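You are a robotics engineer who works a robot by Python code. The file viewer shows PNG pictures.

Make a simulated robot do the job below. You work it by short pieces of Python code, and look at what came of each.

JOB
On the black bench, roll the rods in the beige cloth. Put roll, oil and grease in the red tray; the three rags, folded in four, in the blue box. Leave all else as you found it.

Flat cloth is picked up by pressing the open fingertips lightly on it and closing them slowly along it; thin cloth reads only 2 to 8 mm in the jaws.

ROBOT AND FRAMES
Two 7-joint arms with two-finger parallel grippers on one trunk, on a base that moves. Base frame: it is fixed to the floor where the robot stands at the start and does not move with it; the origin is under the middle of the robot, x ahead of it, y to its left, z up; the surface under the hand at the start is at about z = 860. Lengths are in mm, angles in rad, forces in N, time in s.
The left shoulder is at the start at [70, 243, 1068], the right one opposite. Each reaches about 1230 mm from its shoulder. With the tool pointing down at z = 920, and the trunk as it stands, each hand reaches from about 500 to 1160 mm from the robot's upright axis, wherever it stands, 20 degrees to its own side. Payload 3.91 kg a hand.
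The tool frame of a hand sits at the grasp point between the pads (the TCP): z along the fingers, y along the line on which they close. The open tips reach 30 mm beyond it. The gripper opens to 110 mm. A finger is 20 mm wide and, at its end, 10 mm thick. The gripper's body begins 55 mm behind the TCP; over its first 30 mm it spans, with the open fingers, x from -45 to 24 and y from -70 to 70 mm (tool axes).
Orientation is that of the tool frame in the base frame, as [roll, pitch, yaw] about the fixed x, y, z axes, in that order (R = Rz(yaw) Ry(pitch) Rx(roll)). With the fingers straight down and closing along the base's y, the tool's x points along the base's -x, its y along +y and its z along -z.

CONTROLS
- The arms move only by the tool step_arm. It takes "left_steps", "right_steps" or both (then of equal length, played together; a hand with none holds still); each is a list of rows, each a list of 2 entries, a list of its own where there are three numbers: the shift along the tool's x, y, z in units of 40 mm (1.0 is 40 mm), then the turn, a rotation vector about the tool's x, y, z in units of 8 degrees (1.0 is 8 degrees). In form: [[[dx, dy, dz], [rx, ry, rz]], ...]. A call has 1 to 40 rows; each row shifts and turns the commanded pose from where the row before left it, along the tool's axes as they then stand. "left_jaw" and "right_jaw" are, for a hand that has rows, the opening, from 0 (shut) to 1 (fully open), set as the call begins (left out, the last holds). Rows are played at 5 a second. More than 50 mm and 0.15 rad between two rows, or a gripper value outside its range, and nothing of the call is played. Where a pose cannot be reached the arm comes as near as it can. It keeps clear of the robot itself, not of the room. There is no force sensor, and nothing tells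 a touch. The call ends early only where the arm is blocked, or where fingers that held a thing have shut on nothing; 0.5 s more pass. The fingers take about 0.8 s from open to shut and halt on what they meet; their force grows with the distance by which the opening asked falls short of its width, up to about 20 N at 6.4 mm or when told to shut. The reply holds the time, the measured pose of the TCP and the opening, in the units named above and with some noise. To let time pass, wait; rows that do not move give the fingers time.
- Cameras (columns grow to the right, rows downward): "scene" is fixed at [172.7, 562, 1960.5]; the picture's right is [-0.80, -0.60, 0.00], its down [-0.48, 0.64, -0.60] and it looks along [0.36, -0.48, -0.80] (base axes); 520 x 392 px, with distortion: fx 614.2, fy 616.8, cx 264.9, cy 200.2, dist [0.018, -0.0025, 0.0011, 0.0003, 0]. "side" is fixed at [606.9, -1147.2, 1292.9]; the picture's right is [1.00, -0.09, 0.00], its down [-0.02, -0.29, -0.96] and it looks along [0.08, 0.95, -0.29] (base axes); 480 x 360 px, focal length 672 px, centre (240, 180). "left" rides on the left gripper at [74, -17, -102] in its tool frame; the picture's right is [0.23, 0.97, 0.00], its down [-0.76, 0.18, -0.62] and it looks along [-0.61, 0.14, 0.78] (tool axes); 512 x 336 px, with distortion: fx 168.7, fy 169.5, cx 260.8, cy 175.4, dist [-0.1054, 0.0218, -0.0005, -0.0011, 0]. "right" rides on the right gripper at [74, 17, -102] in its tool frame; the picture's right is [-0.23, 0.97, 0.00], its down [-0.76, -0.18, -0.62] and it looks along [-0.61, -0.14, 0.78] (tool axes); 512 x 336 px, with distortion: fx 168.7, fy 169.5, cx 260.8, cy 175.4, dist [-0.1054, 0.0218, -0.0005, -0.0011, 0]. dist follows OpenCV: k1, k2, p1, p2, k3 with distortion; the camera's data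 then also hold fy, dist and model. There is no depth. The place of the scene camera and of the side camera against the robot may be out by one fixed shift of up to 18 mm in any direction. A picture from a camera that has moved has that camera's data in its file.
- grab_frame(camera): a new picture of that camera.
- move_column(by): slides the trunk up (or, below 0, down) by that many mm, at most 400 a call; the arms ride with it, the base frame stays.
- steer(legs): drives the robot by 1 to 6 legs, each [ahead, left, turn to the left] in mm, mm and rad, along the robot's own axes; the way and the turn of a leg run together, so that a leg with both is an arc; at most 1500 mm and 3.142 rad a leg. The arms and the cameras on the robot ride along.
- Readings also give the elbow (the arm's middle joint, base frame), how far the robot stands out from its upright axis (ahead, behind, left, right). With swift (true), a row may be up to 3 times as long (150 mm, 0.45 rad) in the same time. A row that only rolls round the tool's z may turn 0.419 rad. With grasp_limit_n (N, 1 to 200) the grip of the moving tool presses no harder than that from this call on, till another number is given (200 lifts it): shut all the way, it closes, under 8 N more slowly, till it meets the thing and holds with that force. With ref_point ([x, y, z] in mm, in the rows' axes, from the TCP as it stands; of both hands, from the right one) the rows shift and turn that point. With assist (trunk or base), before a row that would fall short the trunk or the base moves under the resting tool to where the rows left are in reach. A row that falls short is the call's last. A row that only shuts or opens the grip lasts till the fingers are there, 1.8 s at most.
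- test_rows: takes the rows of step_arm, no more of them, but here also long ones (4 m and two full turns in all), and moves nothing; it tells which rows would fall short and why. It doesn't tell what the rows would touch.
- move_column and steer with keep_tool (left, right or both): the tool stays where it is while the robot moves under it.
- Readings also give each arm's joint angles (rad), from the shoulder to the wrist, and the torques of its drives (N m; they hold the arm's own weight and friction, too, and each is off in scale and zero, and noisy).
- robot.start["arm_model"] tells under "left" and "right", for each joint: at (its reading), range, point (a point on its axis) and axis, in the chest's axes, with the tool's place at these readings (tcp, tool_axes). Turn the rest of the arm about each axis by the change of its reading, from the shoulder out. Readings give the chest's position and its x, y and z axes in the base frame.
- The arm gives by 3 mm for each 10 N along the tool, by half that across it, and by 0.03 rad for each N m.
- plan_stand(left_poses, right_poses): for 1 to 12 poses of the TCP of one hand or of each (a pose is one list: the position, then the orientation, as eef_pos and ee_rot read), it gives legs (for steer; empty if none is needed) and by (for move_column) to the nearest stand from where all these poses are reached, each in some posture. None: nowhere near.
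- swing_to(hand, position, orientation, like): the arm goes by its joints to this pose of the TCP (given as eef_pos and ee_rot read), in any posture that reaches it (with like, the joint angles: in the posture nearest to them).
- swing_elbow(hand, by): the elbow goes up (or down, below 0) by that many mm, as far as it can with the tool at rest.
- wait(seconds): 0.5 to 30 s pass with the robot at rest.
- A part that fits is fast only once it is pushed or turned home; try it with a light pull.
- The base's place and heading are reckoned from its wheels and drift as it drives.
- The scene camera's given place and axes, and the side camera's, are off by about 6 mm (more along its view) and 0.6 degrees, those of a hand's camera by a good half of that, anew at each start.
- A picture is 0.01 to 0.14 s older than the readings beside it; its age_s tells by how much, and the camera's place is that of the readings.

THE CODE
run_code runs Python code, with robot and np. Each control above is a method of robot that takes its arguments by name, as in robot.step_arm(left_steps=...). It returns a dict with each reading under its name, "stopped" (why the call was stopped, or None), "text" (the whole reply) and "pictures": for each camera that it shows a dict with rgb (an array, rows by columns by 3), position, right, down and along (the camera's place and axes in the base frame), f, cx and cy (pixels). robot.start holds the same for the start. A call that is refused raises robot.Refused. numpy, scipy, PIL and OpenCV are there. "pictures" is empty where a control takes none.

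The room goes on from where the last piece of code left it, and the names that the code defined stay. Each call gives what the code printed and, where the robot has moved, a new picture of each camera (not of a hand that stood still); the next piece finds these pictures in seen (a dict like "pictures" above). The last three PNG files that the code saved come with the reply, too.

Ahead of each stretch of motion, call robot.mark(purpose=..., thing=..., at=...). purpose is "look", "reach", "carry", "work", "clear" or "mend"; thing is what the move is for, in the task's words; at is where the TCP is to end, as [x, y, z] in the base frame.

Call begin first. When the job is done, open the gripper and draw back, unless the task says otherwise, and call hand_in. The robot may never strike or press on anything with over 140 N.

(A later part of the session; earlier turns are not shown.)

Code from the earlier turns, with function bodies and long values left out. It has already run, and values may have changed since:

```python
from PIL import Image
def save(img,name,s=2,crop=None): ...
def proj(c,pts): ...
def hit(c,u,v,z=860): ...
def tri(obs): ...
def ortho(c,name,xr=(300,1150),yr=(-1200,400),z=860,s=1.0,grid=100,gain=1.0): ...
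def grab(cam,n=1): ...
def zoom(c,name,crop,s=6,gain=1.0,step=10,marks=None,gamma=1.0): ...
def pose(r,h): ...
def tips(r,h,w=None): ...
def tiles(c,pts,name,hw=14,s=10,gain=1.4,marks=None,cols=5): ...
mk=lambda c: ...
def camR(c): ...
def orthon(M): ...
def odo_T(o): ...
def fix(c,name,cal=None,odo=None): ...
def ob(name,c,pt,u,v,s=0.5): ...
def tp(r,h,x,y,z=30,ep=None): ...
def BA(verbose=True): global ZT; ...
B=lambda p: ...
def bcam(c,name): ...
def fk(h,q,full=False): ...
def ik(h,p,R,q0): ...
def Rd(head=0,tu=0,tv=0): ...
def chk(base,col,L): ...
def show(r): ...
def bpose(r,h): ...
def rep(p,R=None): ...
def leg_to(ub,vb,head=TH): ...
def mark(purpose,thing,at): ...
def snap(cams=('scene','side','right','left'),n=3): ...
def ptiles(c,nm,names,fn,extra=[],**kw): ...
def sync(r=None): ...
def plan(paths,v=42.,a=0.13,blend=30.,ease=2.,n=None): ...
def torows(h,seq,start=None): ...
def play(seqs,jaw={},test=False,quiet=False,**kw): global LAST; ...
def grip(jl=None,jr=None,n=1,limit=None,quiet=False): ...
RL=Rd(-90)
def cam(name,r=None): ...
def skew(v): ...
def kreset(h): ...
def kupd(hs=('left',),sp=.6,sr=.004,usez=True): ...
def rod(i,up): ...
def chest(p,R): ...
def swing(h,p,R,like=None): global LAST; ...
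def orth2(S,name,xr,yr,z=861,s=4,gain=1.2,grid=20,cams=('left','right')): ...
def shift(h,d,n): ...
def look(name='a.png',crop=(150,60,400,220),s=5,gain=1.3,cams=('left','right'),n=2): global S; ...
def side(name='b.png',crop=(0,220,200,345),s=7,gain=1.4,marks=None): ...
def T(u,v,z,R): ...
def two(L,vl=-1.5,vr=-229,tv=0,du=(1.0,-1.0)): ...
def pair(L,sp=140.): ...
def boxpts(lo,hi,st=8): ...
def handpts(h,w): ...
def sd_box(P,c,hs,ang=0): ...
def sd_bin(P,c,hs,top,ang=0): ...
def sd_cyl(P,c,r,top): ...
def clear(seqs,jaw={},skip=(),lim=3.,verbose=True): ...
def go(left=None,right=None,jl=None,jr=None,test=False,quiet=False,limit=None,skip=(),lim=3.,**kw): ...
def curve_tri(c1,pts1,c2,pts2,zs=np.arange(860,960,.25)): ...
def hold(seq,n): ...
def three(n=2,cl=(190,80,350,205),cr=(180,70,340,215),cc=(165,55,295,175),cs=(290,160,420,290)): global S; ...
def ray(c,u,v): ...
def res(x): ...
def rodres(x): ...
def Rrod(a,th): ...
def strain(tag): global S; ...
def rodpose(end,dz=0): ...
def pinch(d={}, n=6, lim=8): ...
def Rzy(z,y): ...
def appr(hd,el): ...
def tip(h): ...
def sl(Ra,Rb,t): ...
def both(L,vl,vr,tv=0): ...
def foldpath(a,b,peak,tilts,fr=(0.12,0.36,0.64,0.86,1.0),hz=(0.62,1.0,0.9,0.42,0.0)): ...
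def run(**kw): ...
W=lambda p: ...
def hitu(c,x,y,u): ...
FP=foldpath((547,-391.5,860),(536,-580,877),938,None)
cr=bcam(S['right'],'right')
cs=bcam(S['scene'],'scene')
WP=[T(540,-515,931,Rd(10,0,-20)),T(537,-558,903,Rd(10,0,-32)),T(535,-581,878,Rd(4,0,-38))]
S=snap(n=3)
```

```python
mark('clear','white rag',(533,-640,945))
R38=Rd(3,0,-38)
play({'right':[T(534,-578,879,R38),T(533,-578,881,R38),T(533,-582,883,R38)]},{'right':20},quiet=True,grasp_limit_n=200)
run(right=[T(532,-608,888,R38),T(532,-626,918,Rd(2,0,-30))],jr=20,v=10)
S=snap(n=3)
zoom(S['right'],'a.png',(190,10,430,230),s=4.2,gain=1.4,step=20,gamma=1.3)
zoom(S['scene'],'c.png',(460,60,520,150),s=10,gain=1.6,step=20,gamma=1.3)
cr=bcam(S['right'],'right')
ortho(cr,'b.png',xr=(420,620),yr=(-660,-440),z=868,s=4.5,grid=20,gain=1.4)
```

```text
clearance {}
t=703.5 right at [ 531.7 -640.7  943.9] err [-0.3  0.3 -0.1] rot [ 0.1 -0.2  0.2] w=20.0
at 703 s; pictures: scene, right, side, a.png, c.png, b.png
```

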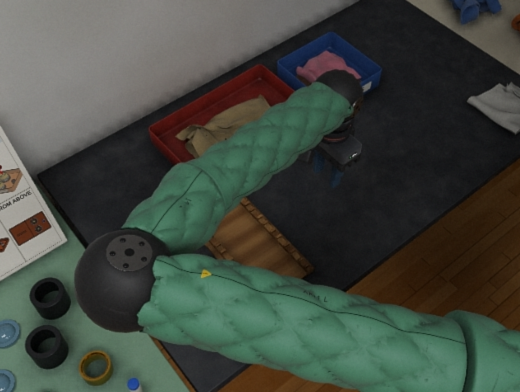

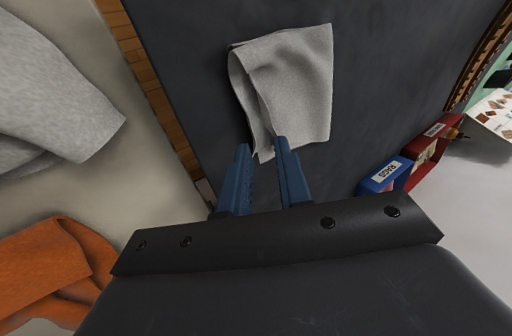

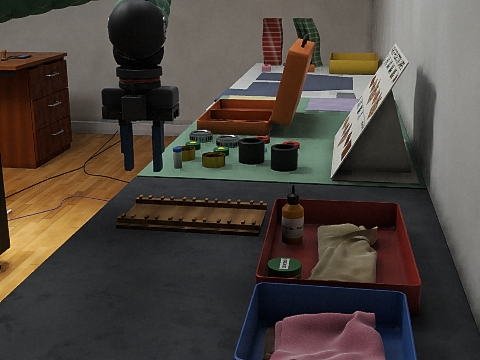

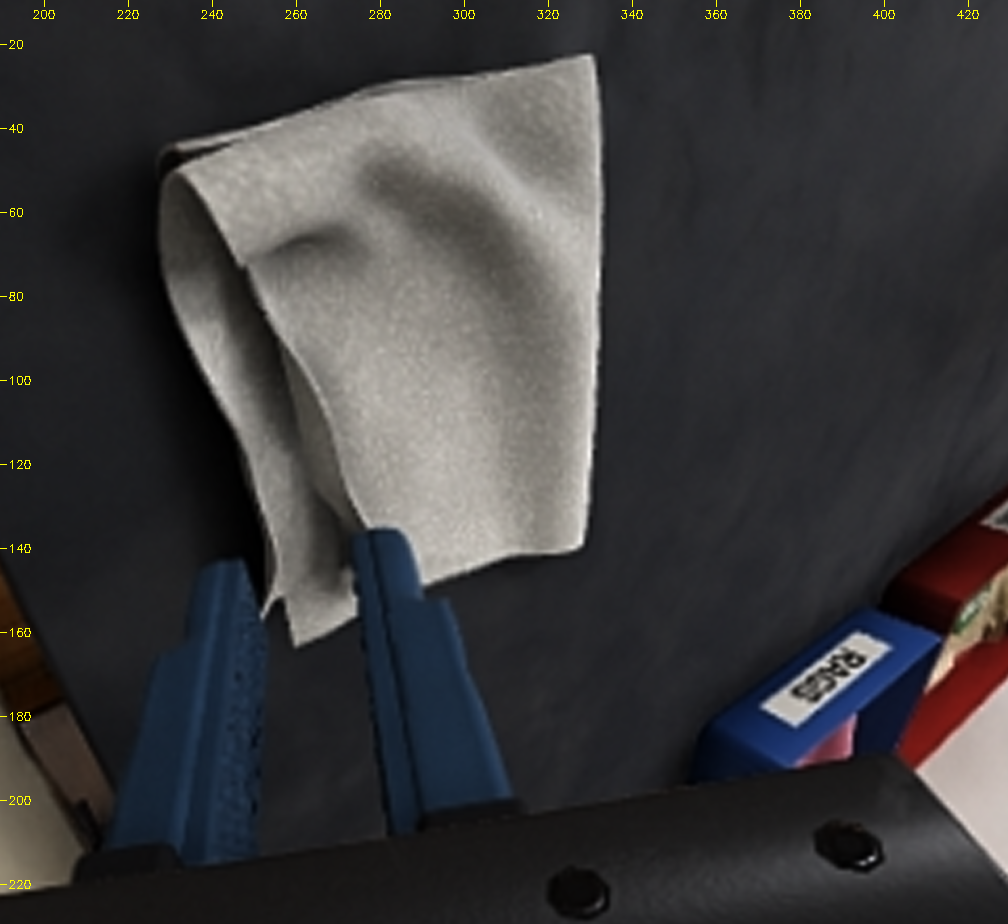

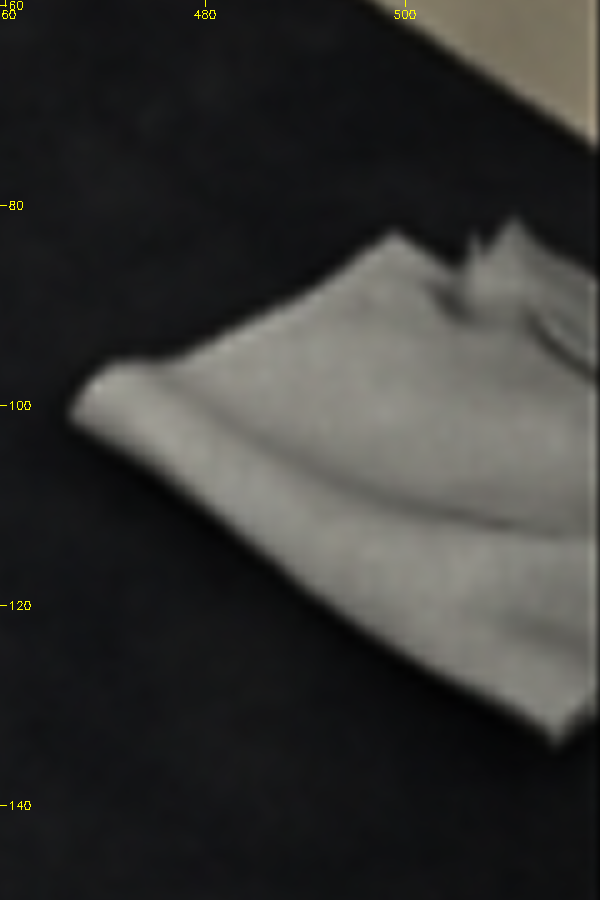

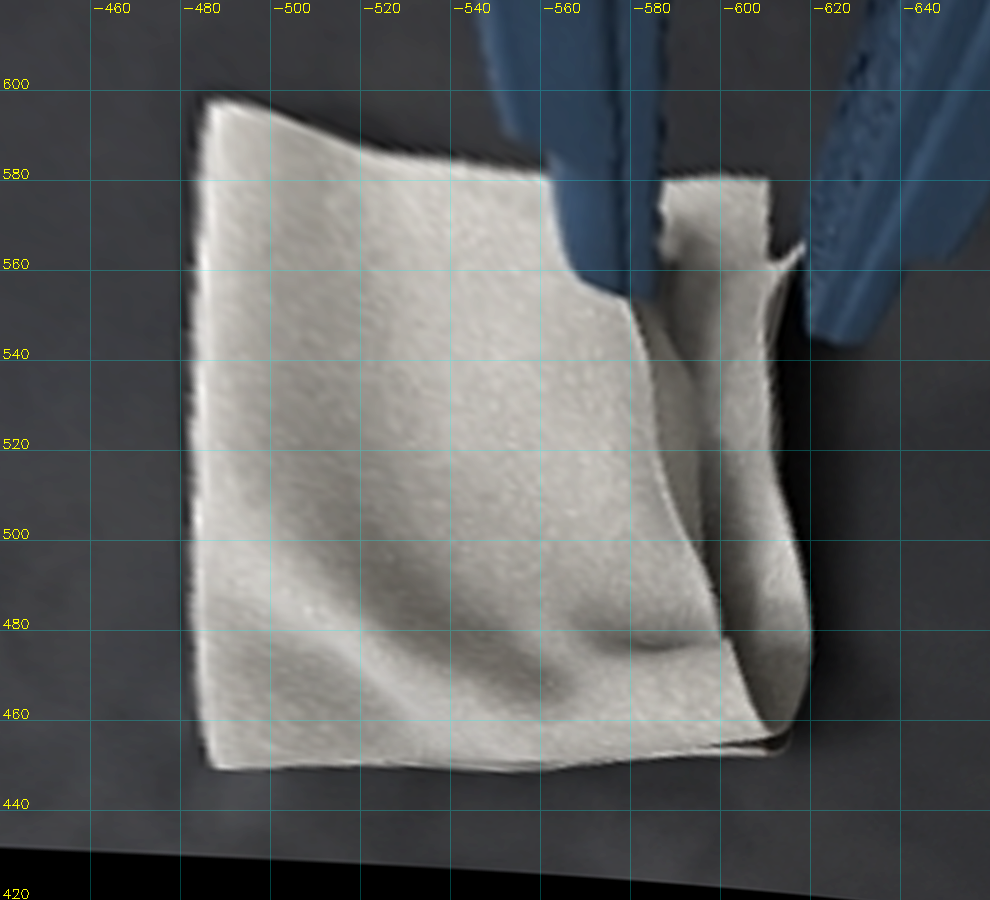

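```python
mark('reach','white rag',(520,-506,892))
run(right=[T(526,-570,925,Rd(1,0,-13)),T(520,-506,894,Rd(0,0,2.6))],jr=42,v=24)
S=snap(n=3)
cr=bcam(S['right'],'right')
ortho(cr,'b.png',xr=(420,620),yr=(-660,-440),z=870,s=4.5,grid=20,gain=1.4)
zoom(S['right'],'a.png',(120,20,330,210),s=5,gain=1.4,step=20,gamma=1.3)
```

```text
clearance {}
t=705.4 right at [ 520.1 -504.8  923.8] err [ 0.1 -0.1 -0.2] rot [-0.3  0.1 -0.1] w=42.0
at 705 s; pictures: scene, right, side, b.png, a.png
```

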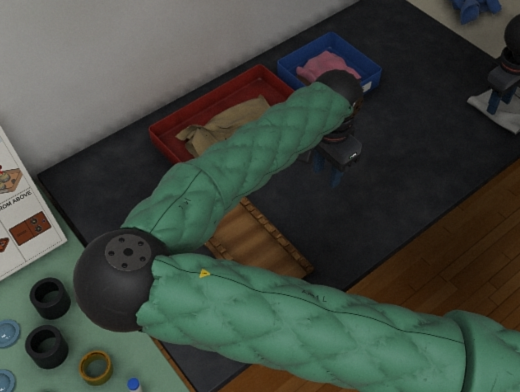

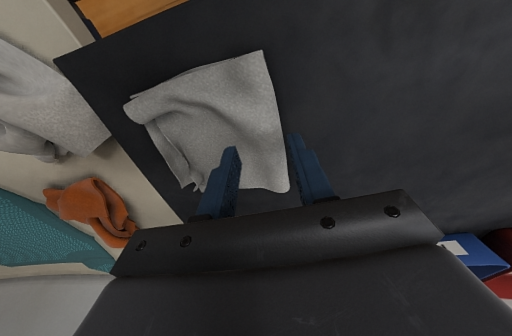

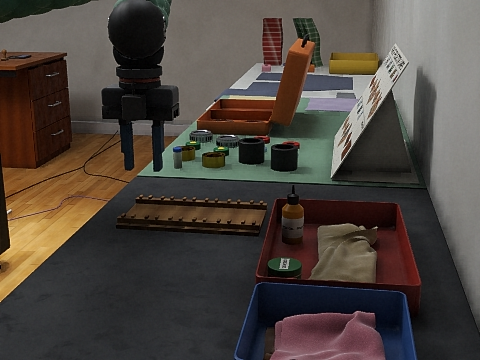

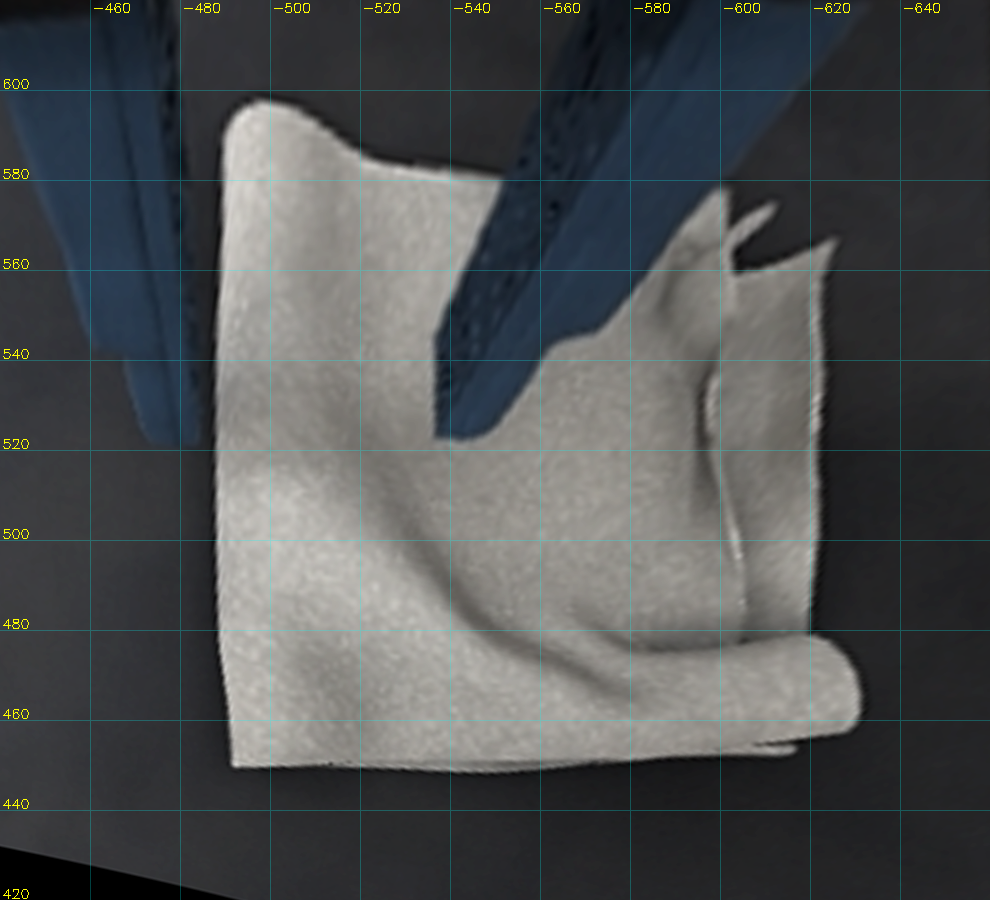

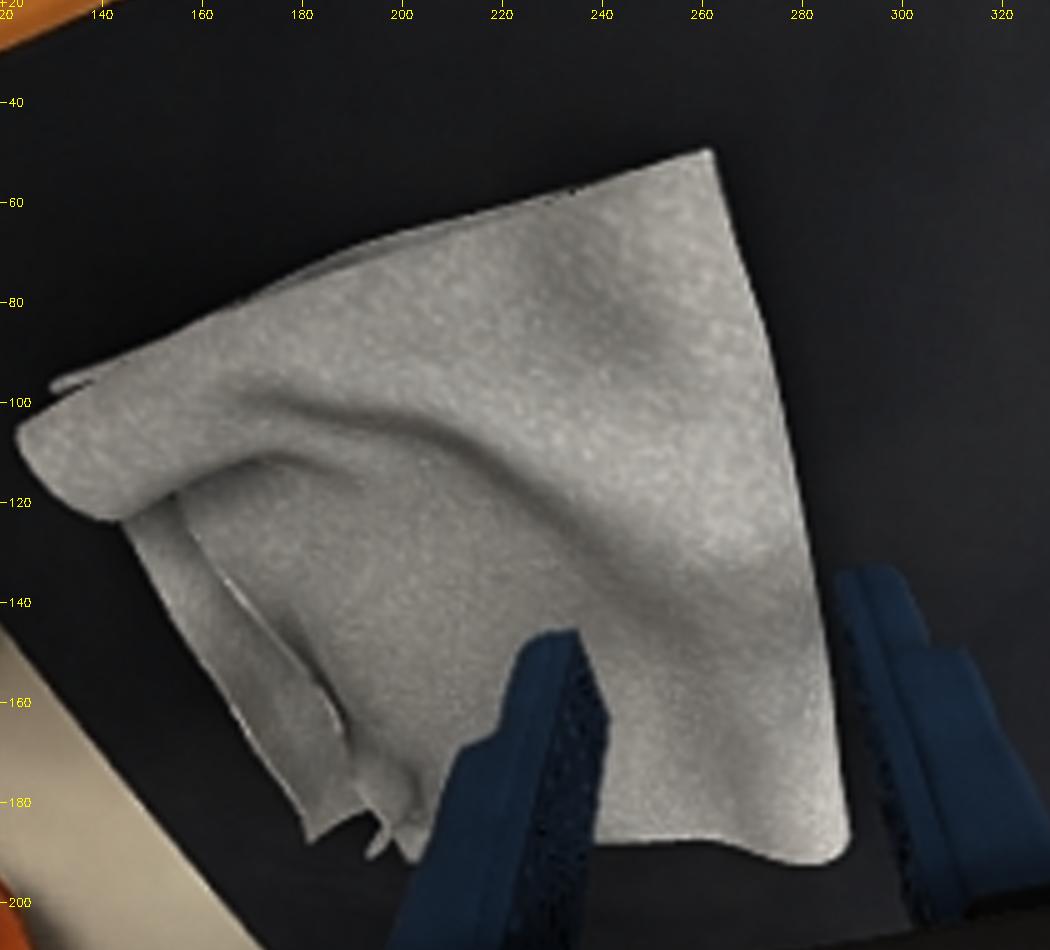

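```python
R4=Rd(0,0,2.6)
go(right=[T(521,-504.5,879,R4),T(521,-504.5,861.5,R4)],v=[12,6],jr=42)
N=6
seq=[T(521,-504.5-16*(k+1)/N,861.5-0.5*(k+1)/N,Rd(0,0,2.6+1.4*(k+1)/N)) for k in range(N)]
r=play({'right':hold(seq,2)},{'right':0},grasp_limit_n=14)
S=snap(('right',),n=2)
zoom(S['right'],'a.png',(120,20,330,220),s=4.5,gain=1.4,step=20,gamma=1.3)
```

```text
clearance {}
t=707.1 right at [ 521.  -502.4  892.6] err [0.  0.8 1.1] rot [-0.3  0.1 -0.1] w=42.2
t=708.9 right at [ 520.9 -517.1  893. ] err [-0.1  1.3  2.1] rot [0.  0.  0.1] w=12.5
at 709 s; pictures: scene, right, side, a.png
```

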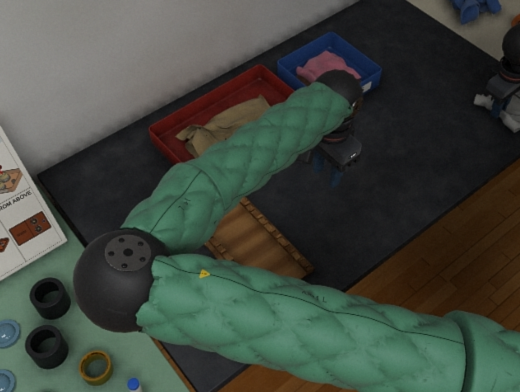

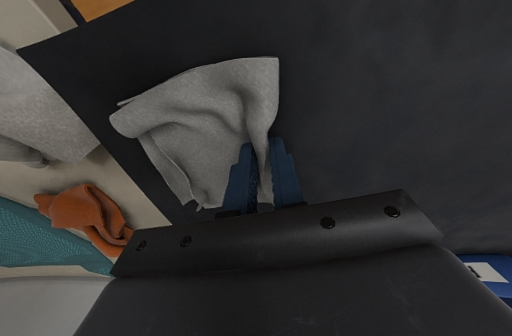

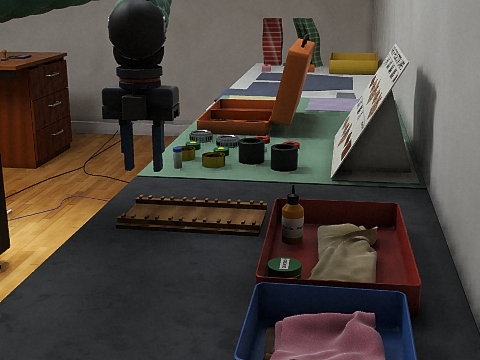

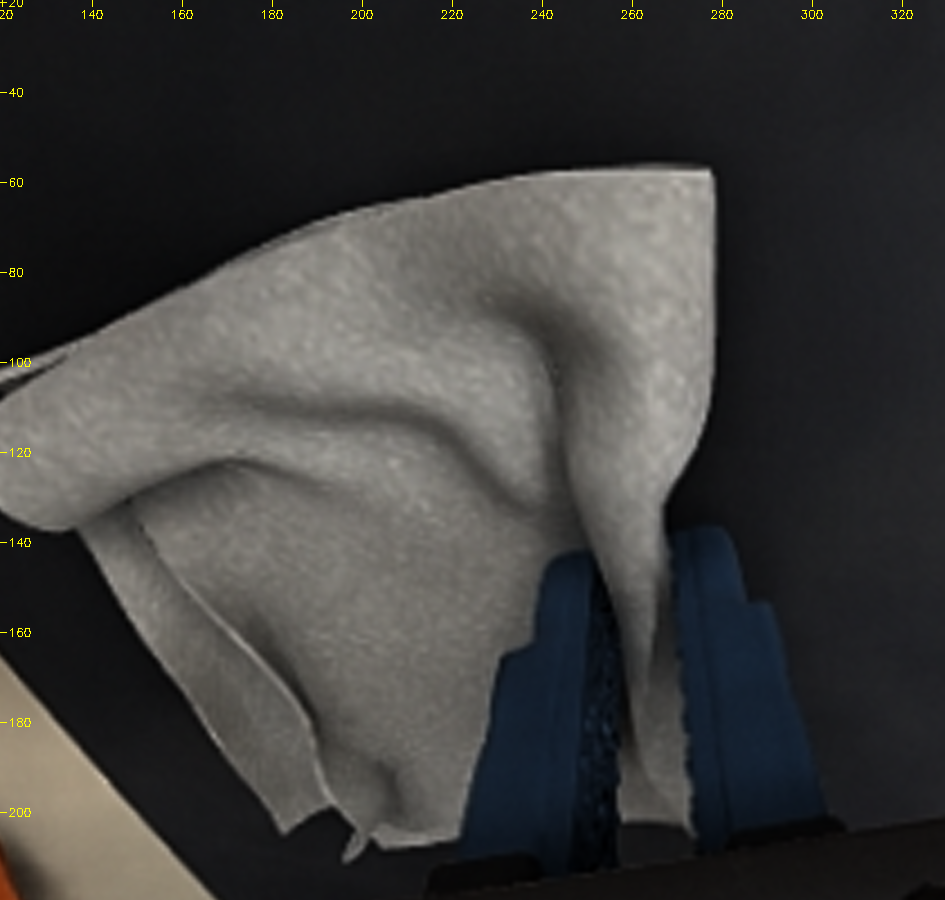

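```python
play({'right':hold(shift('right',(0,-2,1.5),2),2)},{'right':0},grasp_limit_n=200)
mark('carry','white rag',(863,-240,915))
run(right=[T(523,-530,905,Rd(0,0,4)),T(540,-540,965,Rd(0,0,2)),T(600,-525,1000,Rd(0,0,0))],jr=0,v=16,limit=200)
S=snap(n=3)
zoom(S['right'],'a.png',(160,30,350,220),s=5,gain=1.5,step=20)
zoom(S['scene'],'b.png',(430,15,520,120),s=10,gain=1.7,step=10)
```

```text
t=710.0 right at [ 521.  -519.4  893.4] err [0. 1. 1.] rot [-0.2 -0.2  0.2] w=10.5
clearance {}
t=712.9 right at [ 599.8 -524.7 1030.1] err [-0.2  0.3  0.1] rot [-0.1  0.  -0. ] w=8.2
at 714 s; pictures: scene, right, side, a.png, b.png
```

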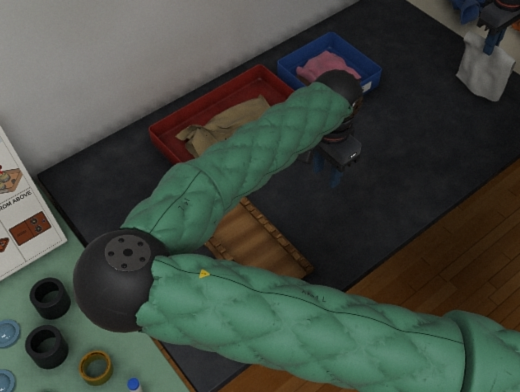

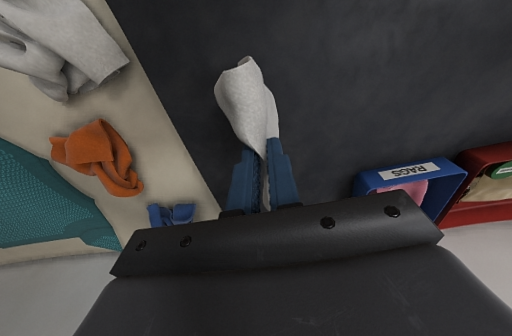

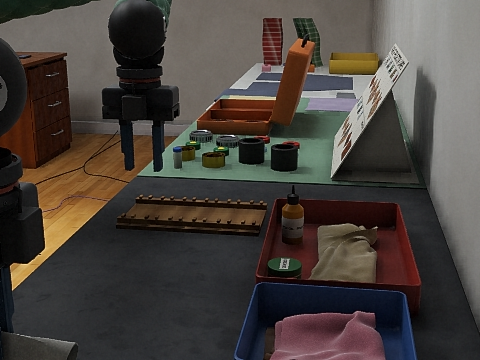

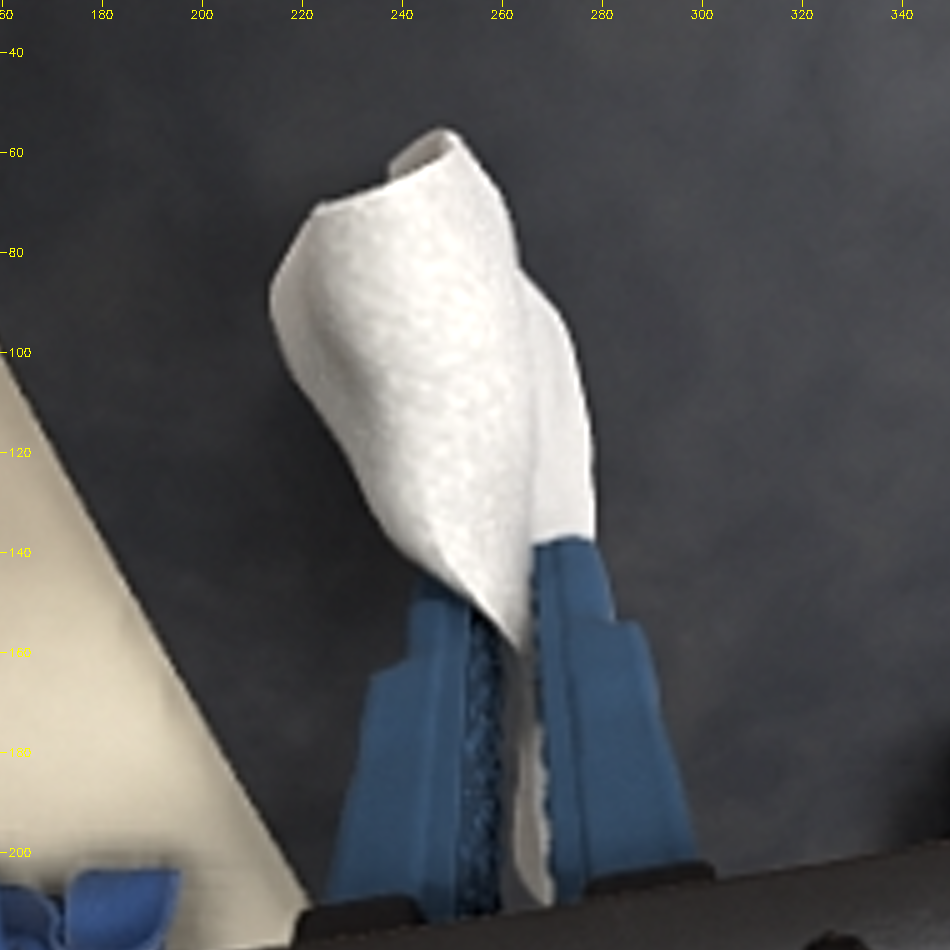

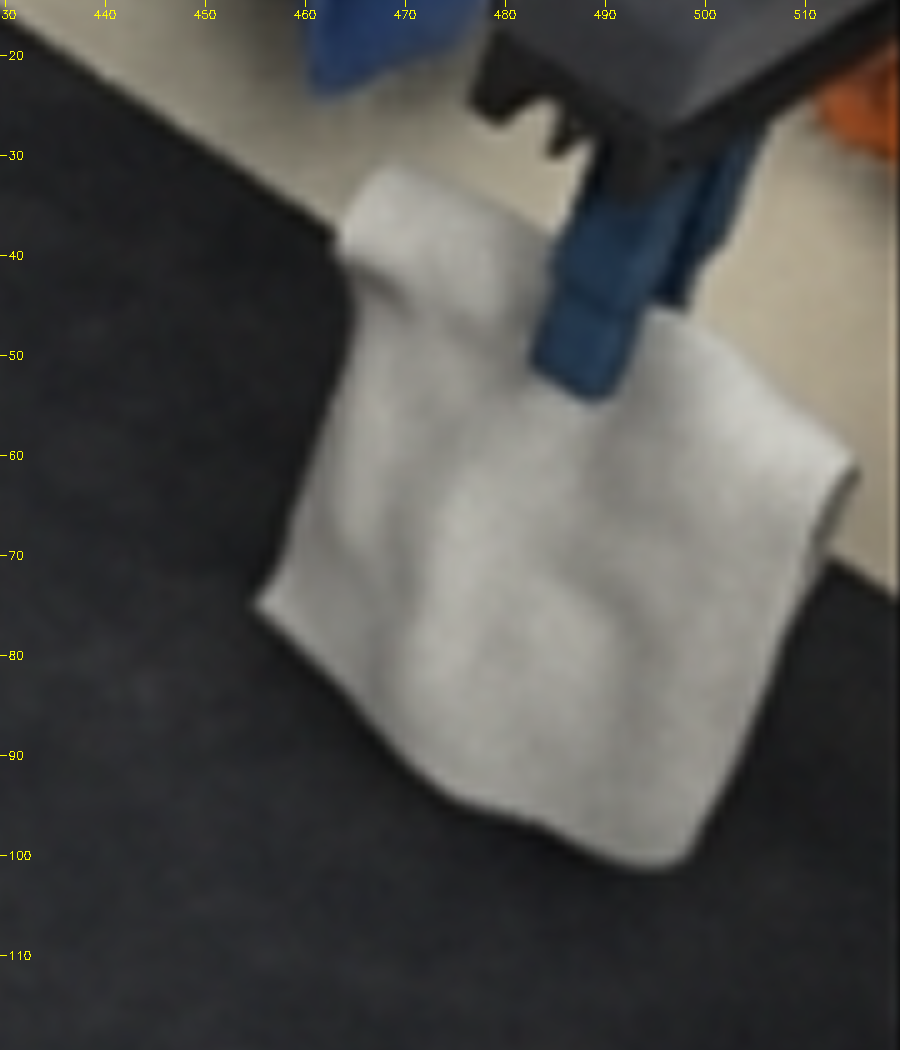

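```python
P2=[T(730,-490,1000,Rd(0,0,0)),T(855,-445,992,Rd(0,0,0)),T(861,-352,985,Rd(0,0,3)),T(861,-295,962,Rd(0,0,8)),T(861,-256,926,Rd(0,0,13)),T(861,-232,895,Rd(0,0,16))]
run(right=P2,jr=0,v=[28,26,18,13,11,9],limit=200)
S=snap(n=3)
zoom(S['right'],'a.png',(110,20,380,230),s=4,gain=1.4,step=20)
zoom(S['side'],'b.png',(225,260,425,360),s=5.5,gain=1.5,step=20)
```

```text
clearance {}
t=721.0 right at [ 861.4 -223.1  923.2] err [ 0.4  0.6 -0.6] rot [ 0.3 -0.1  0.1] w=8.5
at 721 s; pictures: scene, right, side, a.png, b.png
```

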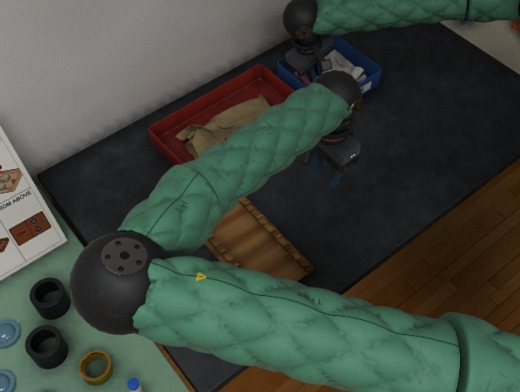

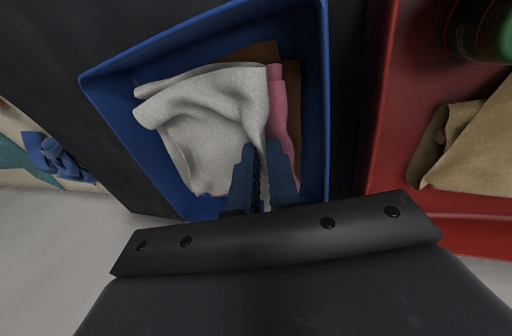

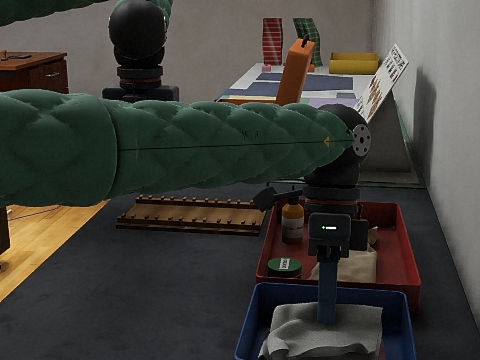

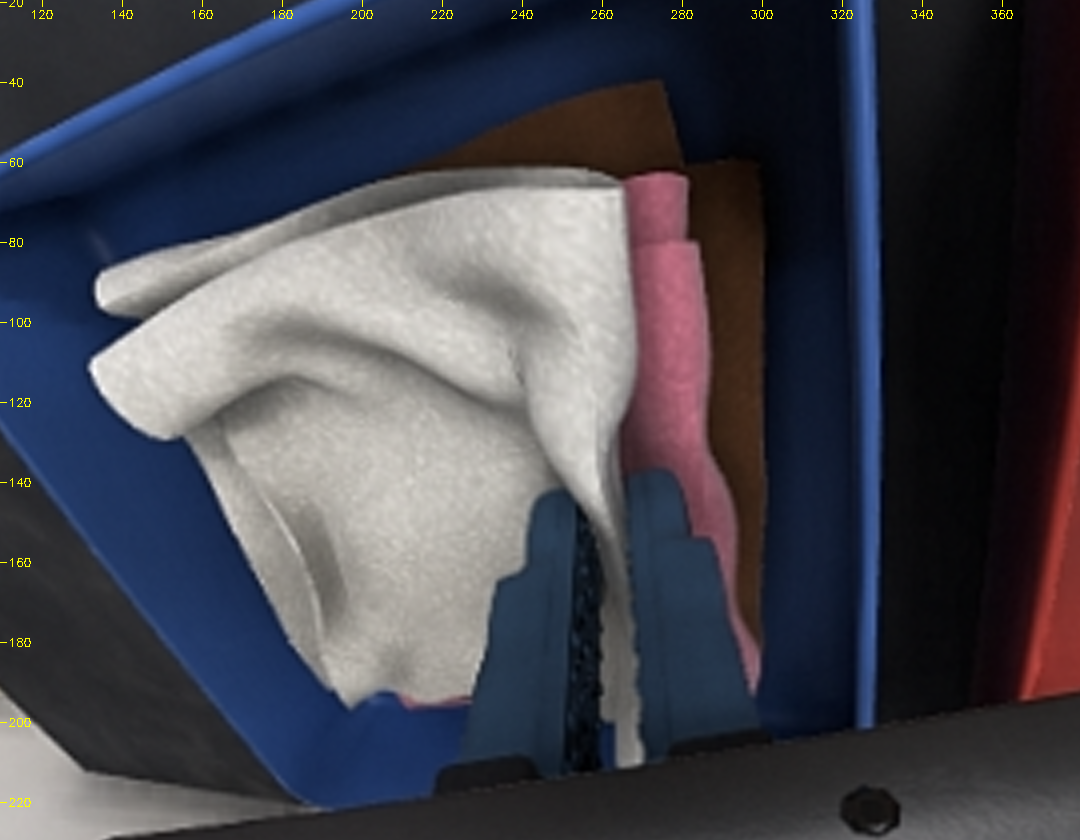

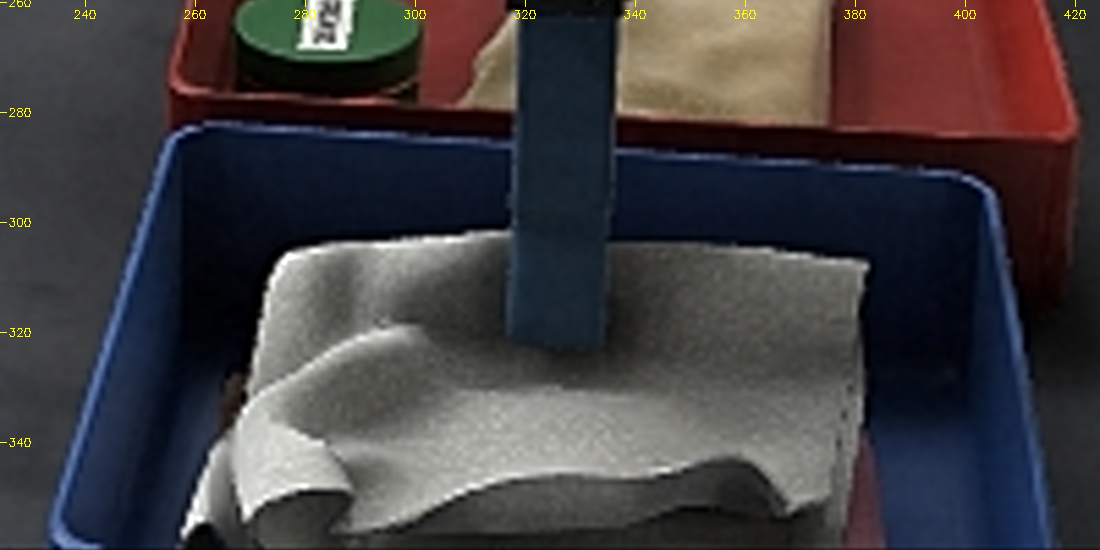

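```python
mark('clear','white rag',(862,-222,985))
R16=Rd(0,0,16)
play({'right':[T(861,-229,896,R16),T(861,-226,899,R16),T(861,-223,903,R16)]},{'right':28},quiet=True)
run(right=[T(861,-214,922,Rd(0,0,13)),T(861,-222,955,Rd(0,0,8))],jr=28,v=14)
S=snap(n=4)
cr=bcam(S['right'],'right')
ortho(cr,'a.png',xr=(750,980),yr=(-390,-160),z=885,s=4,grid=20,gain=1.4)
zoom(S['side'],'b.png',(225,260,425,360),s=5.5,gain=1.5,step=20)
zoom(S['scene'],'c.png',(270,20,390,125),s=8,gain=1.6,step=10)
```

```text
clearance {('right', 'box'): (10.6, 0)}
t=723.6 right at [ 861.4 -217.2  984. ] err [ 0.4  0.6 -0.7] rot [-0.2  0.1  0.2] w=28.5
at 724 s; pictures: scene, right, side, a.png, b.png, c.png
```

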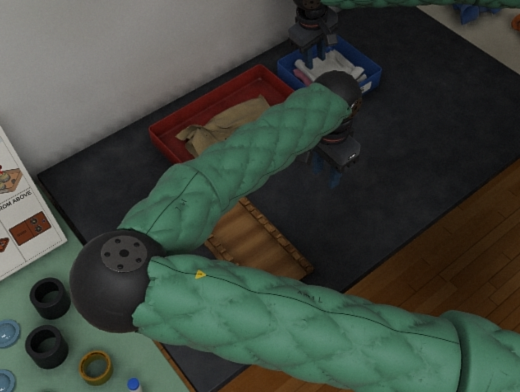

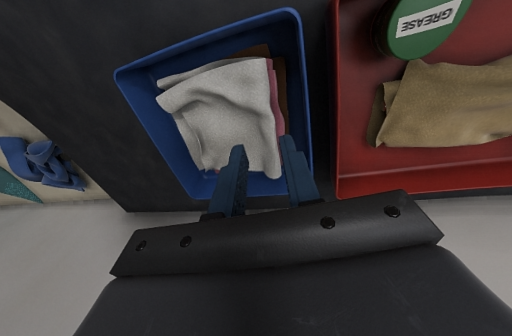

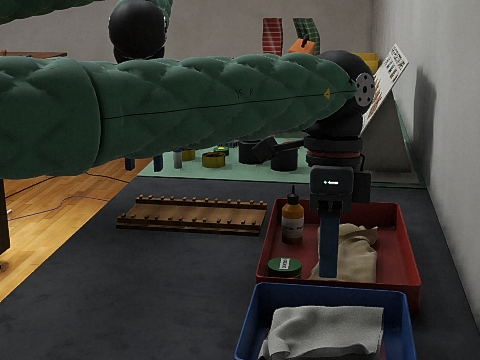

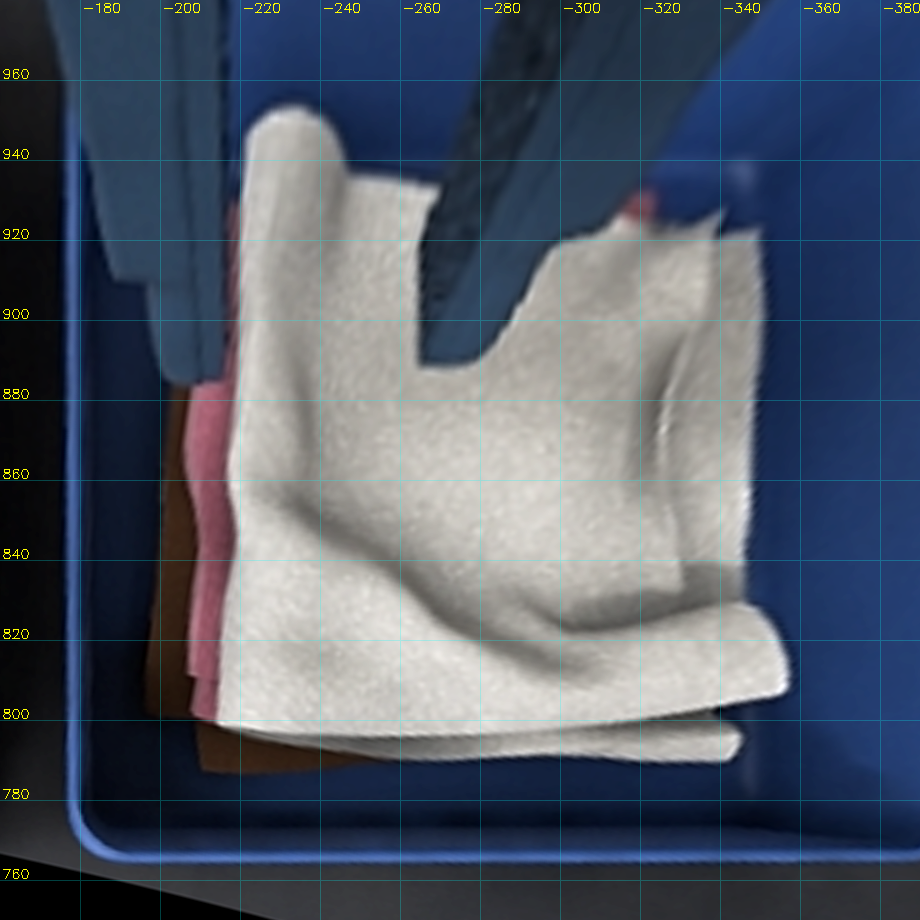

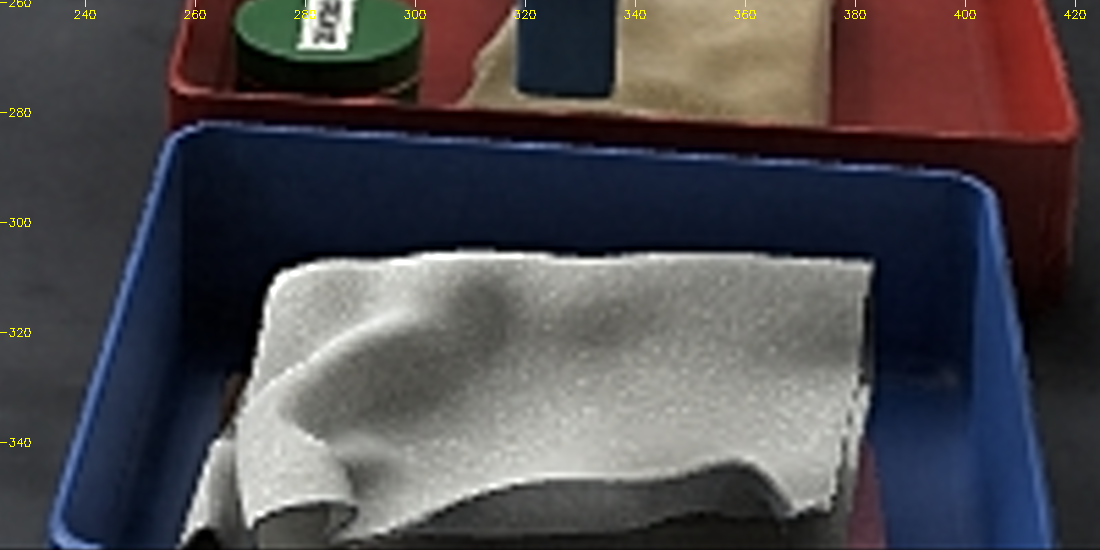

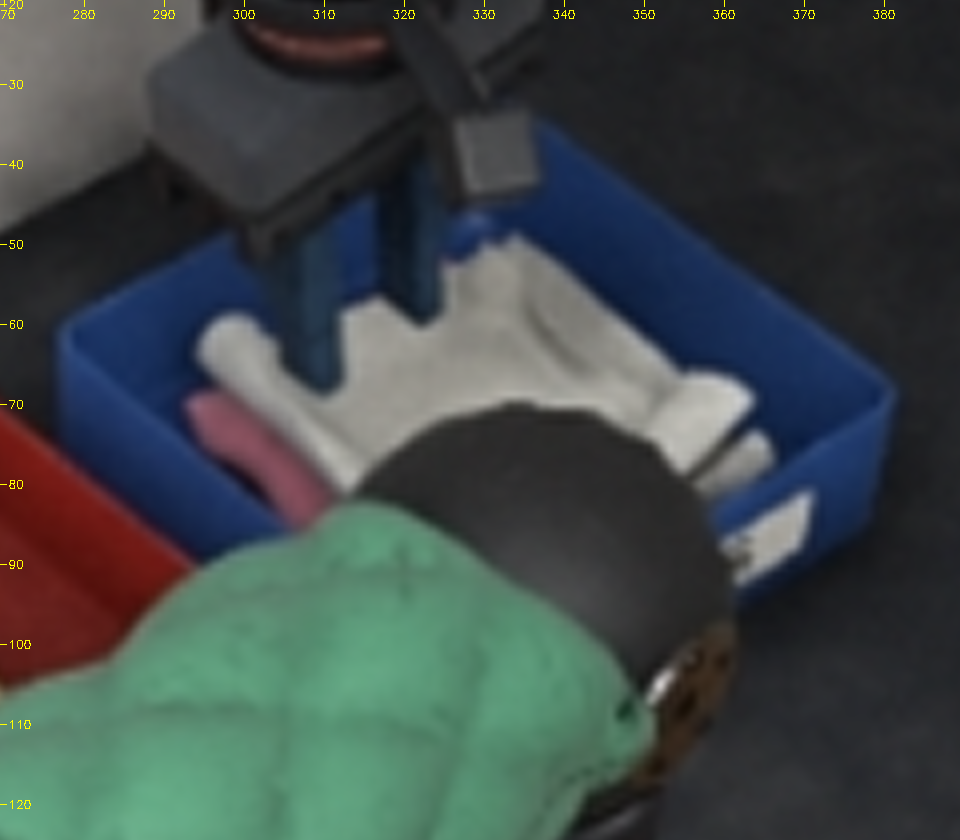

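```python
cr=bcam(S['right'],'right');cs=bcam(S['scene'],'scene');cd=bcam(S['side'],'side')
print(tri([(cs,297,60),(cd,382,307.5)]),tri([(cs,361,69),(cd,275,350)]))
mark('clear','white rag',(580,-420,1060))
run(left=[T(545,90,1020,RL),T(530,170,1040,RL)],right=[T(760,-300,1005,Rd(10,0,3)),T(580,-420,1030,Rd(20,0,0))],jl=110,jr=110,v=35)
S=snap(n=5)
c=bcam(S['scene'],'scene')
ortho(c,'a.png',xr=(380,1080),yr=(-720,300),z=875,s=1.2,grid=50,gain=1.6)
zoom(S['side'],'b.png',(200,170,460,360),s=4.5,gain=1.5,step=20)
zoom(S['scene'],'c.png',(140,20,390,205),s=5,gain=1.7,step=20)
```

```text
(array([ 927.3, -224.2,  912.4]), [0.18657600472540356, 0.1865760047252363]) (array([ 808.6, -331.3,  906.7]), [1.2241892392109464, 1.2241892392111544])
clearance {}
t=727.2 left at [ 530.   170.4 1070. ] err [-0.   0.4 -0. ] rot [-0.  -0.2 -0. ] w=110.0
t=727.2 right at [ 579.4 -419.1 1059.5] err [-0.6  0.9 -0.5] rot [ 0.1 -0.1 -0.1] w=110.0
at 727 s; pictures: scene, right, left, side, a.png, b.png, c.png
```

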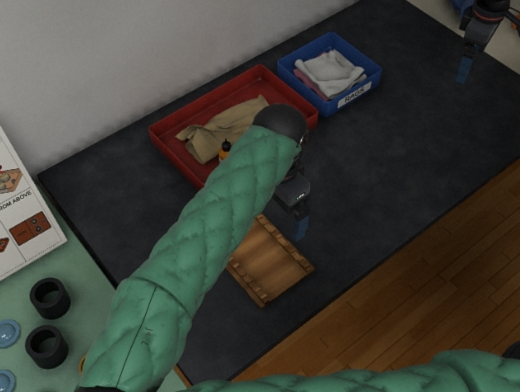

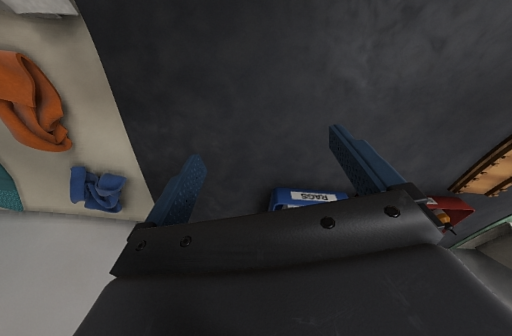

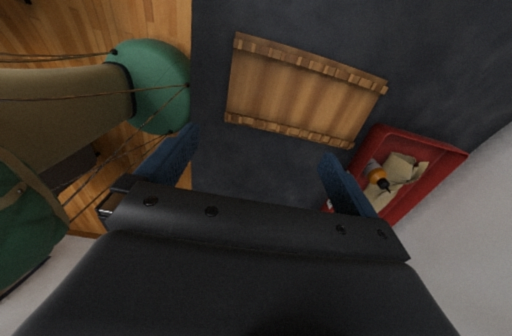

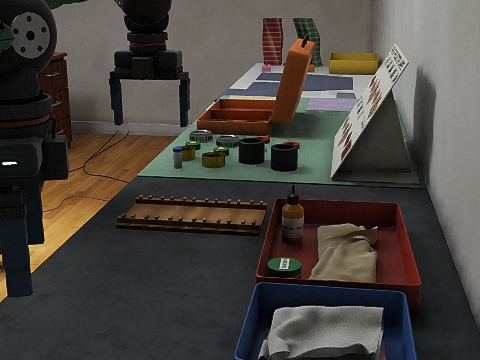

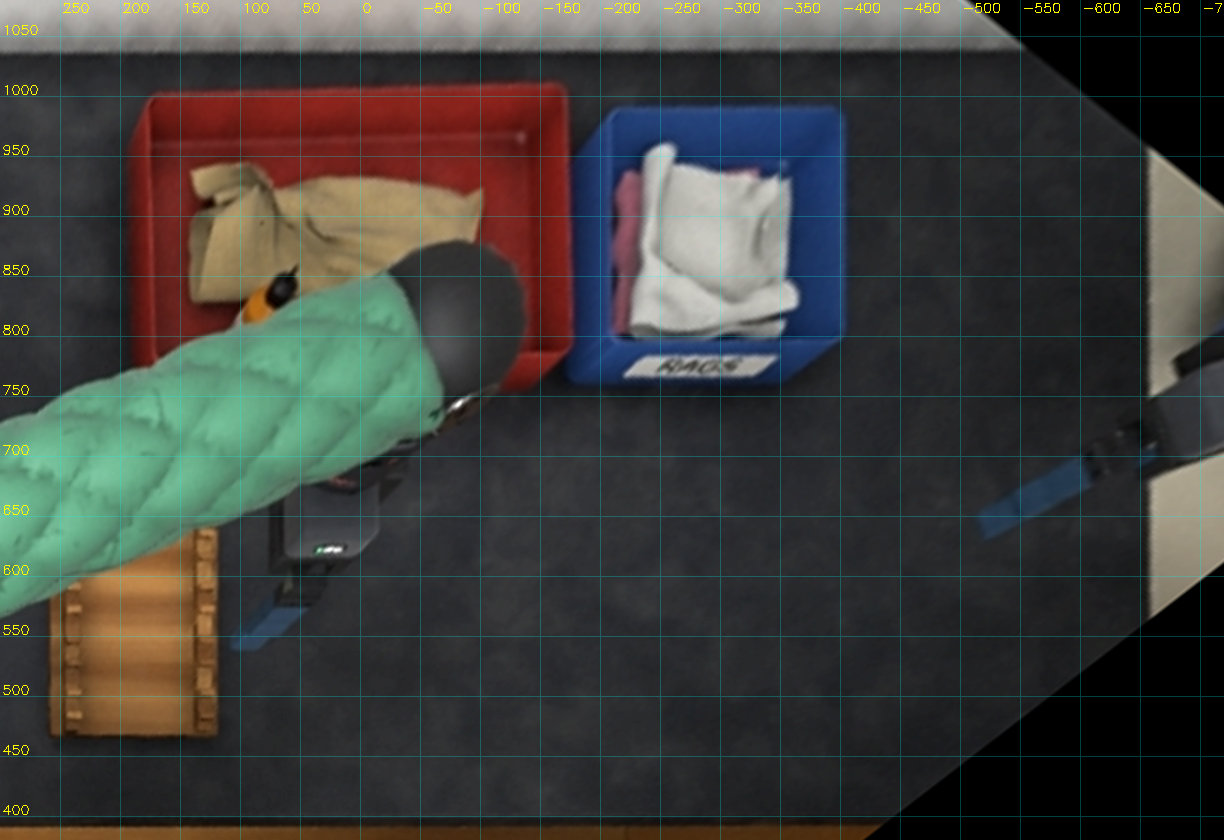

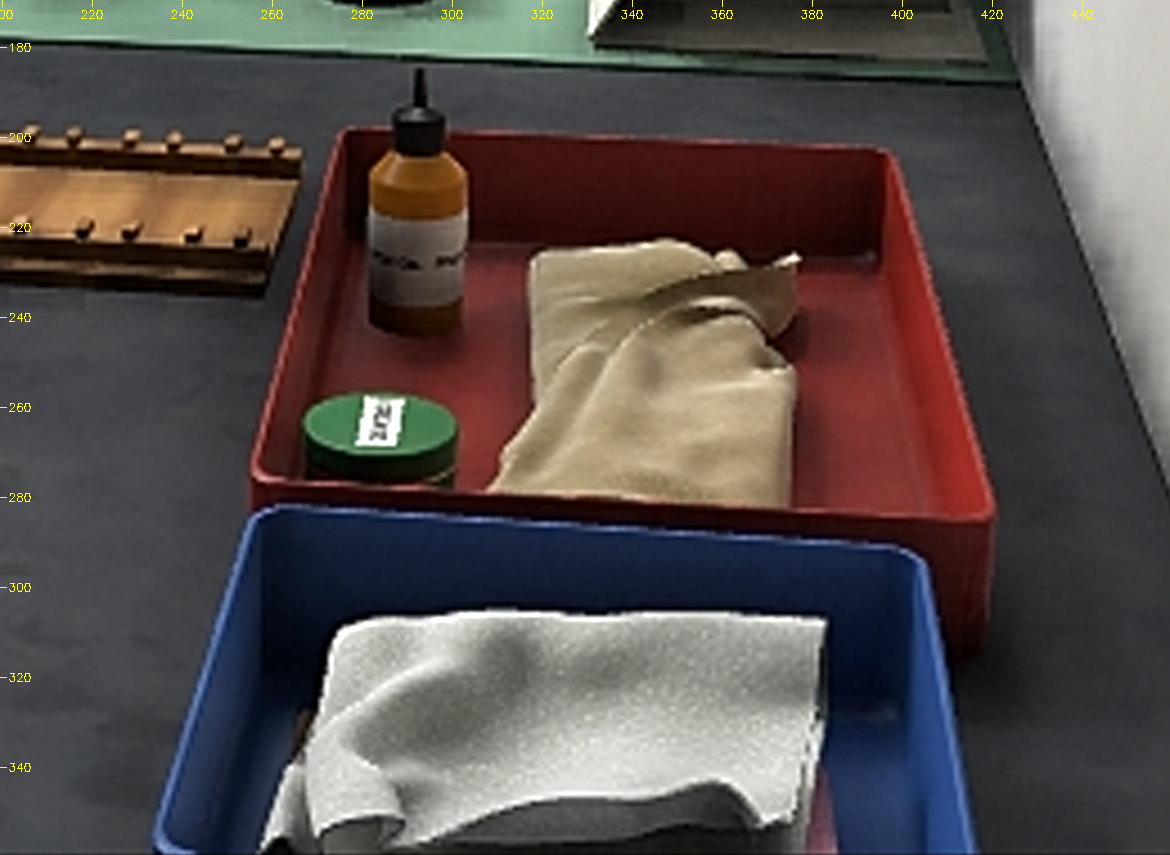

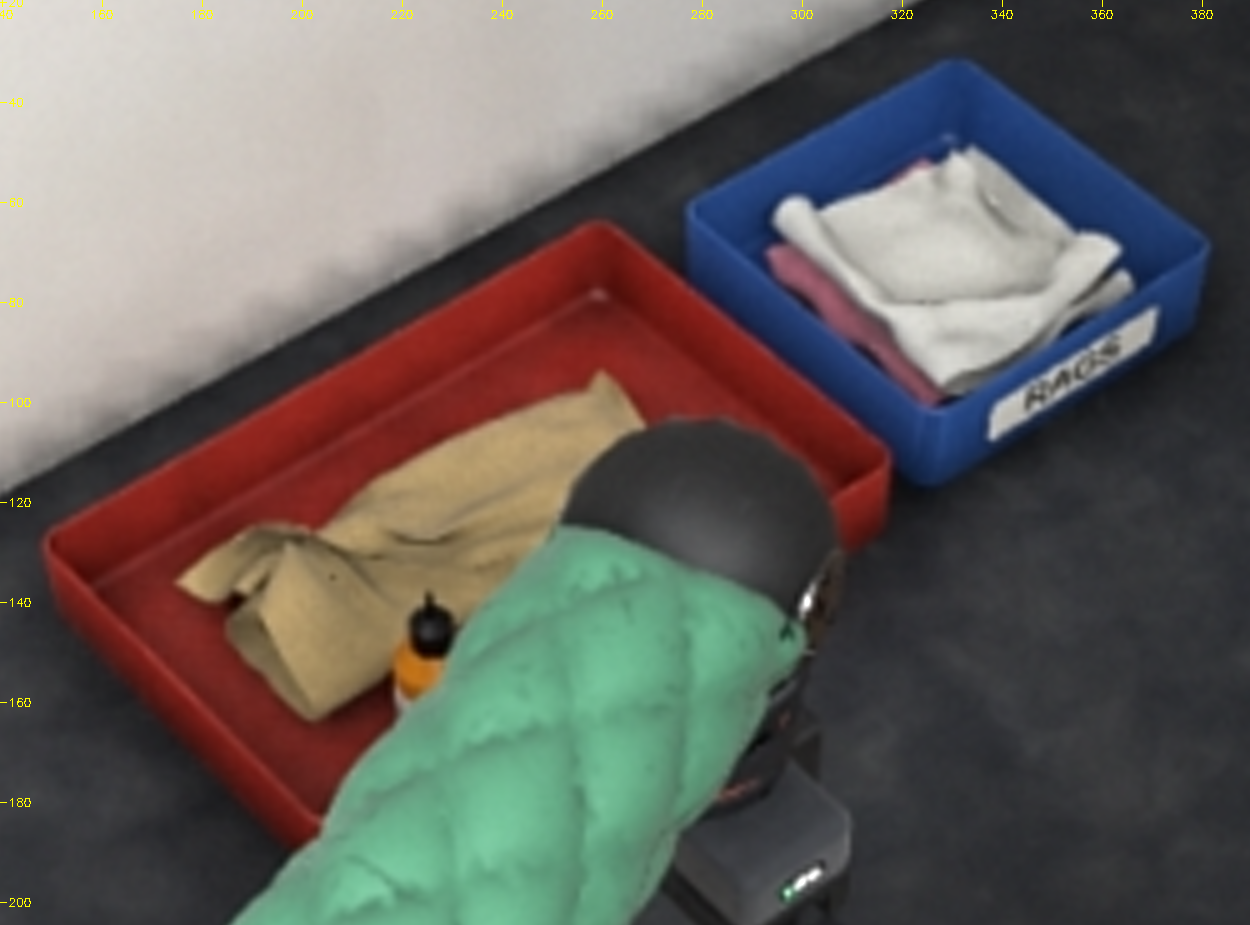

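```python
P0=robot.start['pictures']
ims=[]
for k in ('scene','side'):
    a=P0[k]['rgb'];b=S[k]['rgb']
    d=np.clip(np.abs(a.astype(float)-b.astype(float))*3,0,255).astype(np.uint8)
    ims.append(np.hstack([a,b,d]))
Image.fromarray(ims[0]).save('a.png');Image.fromarray(ims[1]).save('b.png')
```

```text
at 727 s; pictures: a.png, b.png
```

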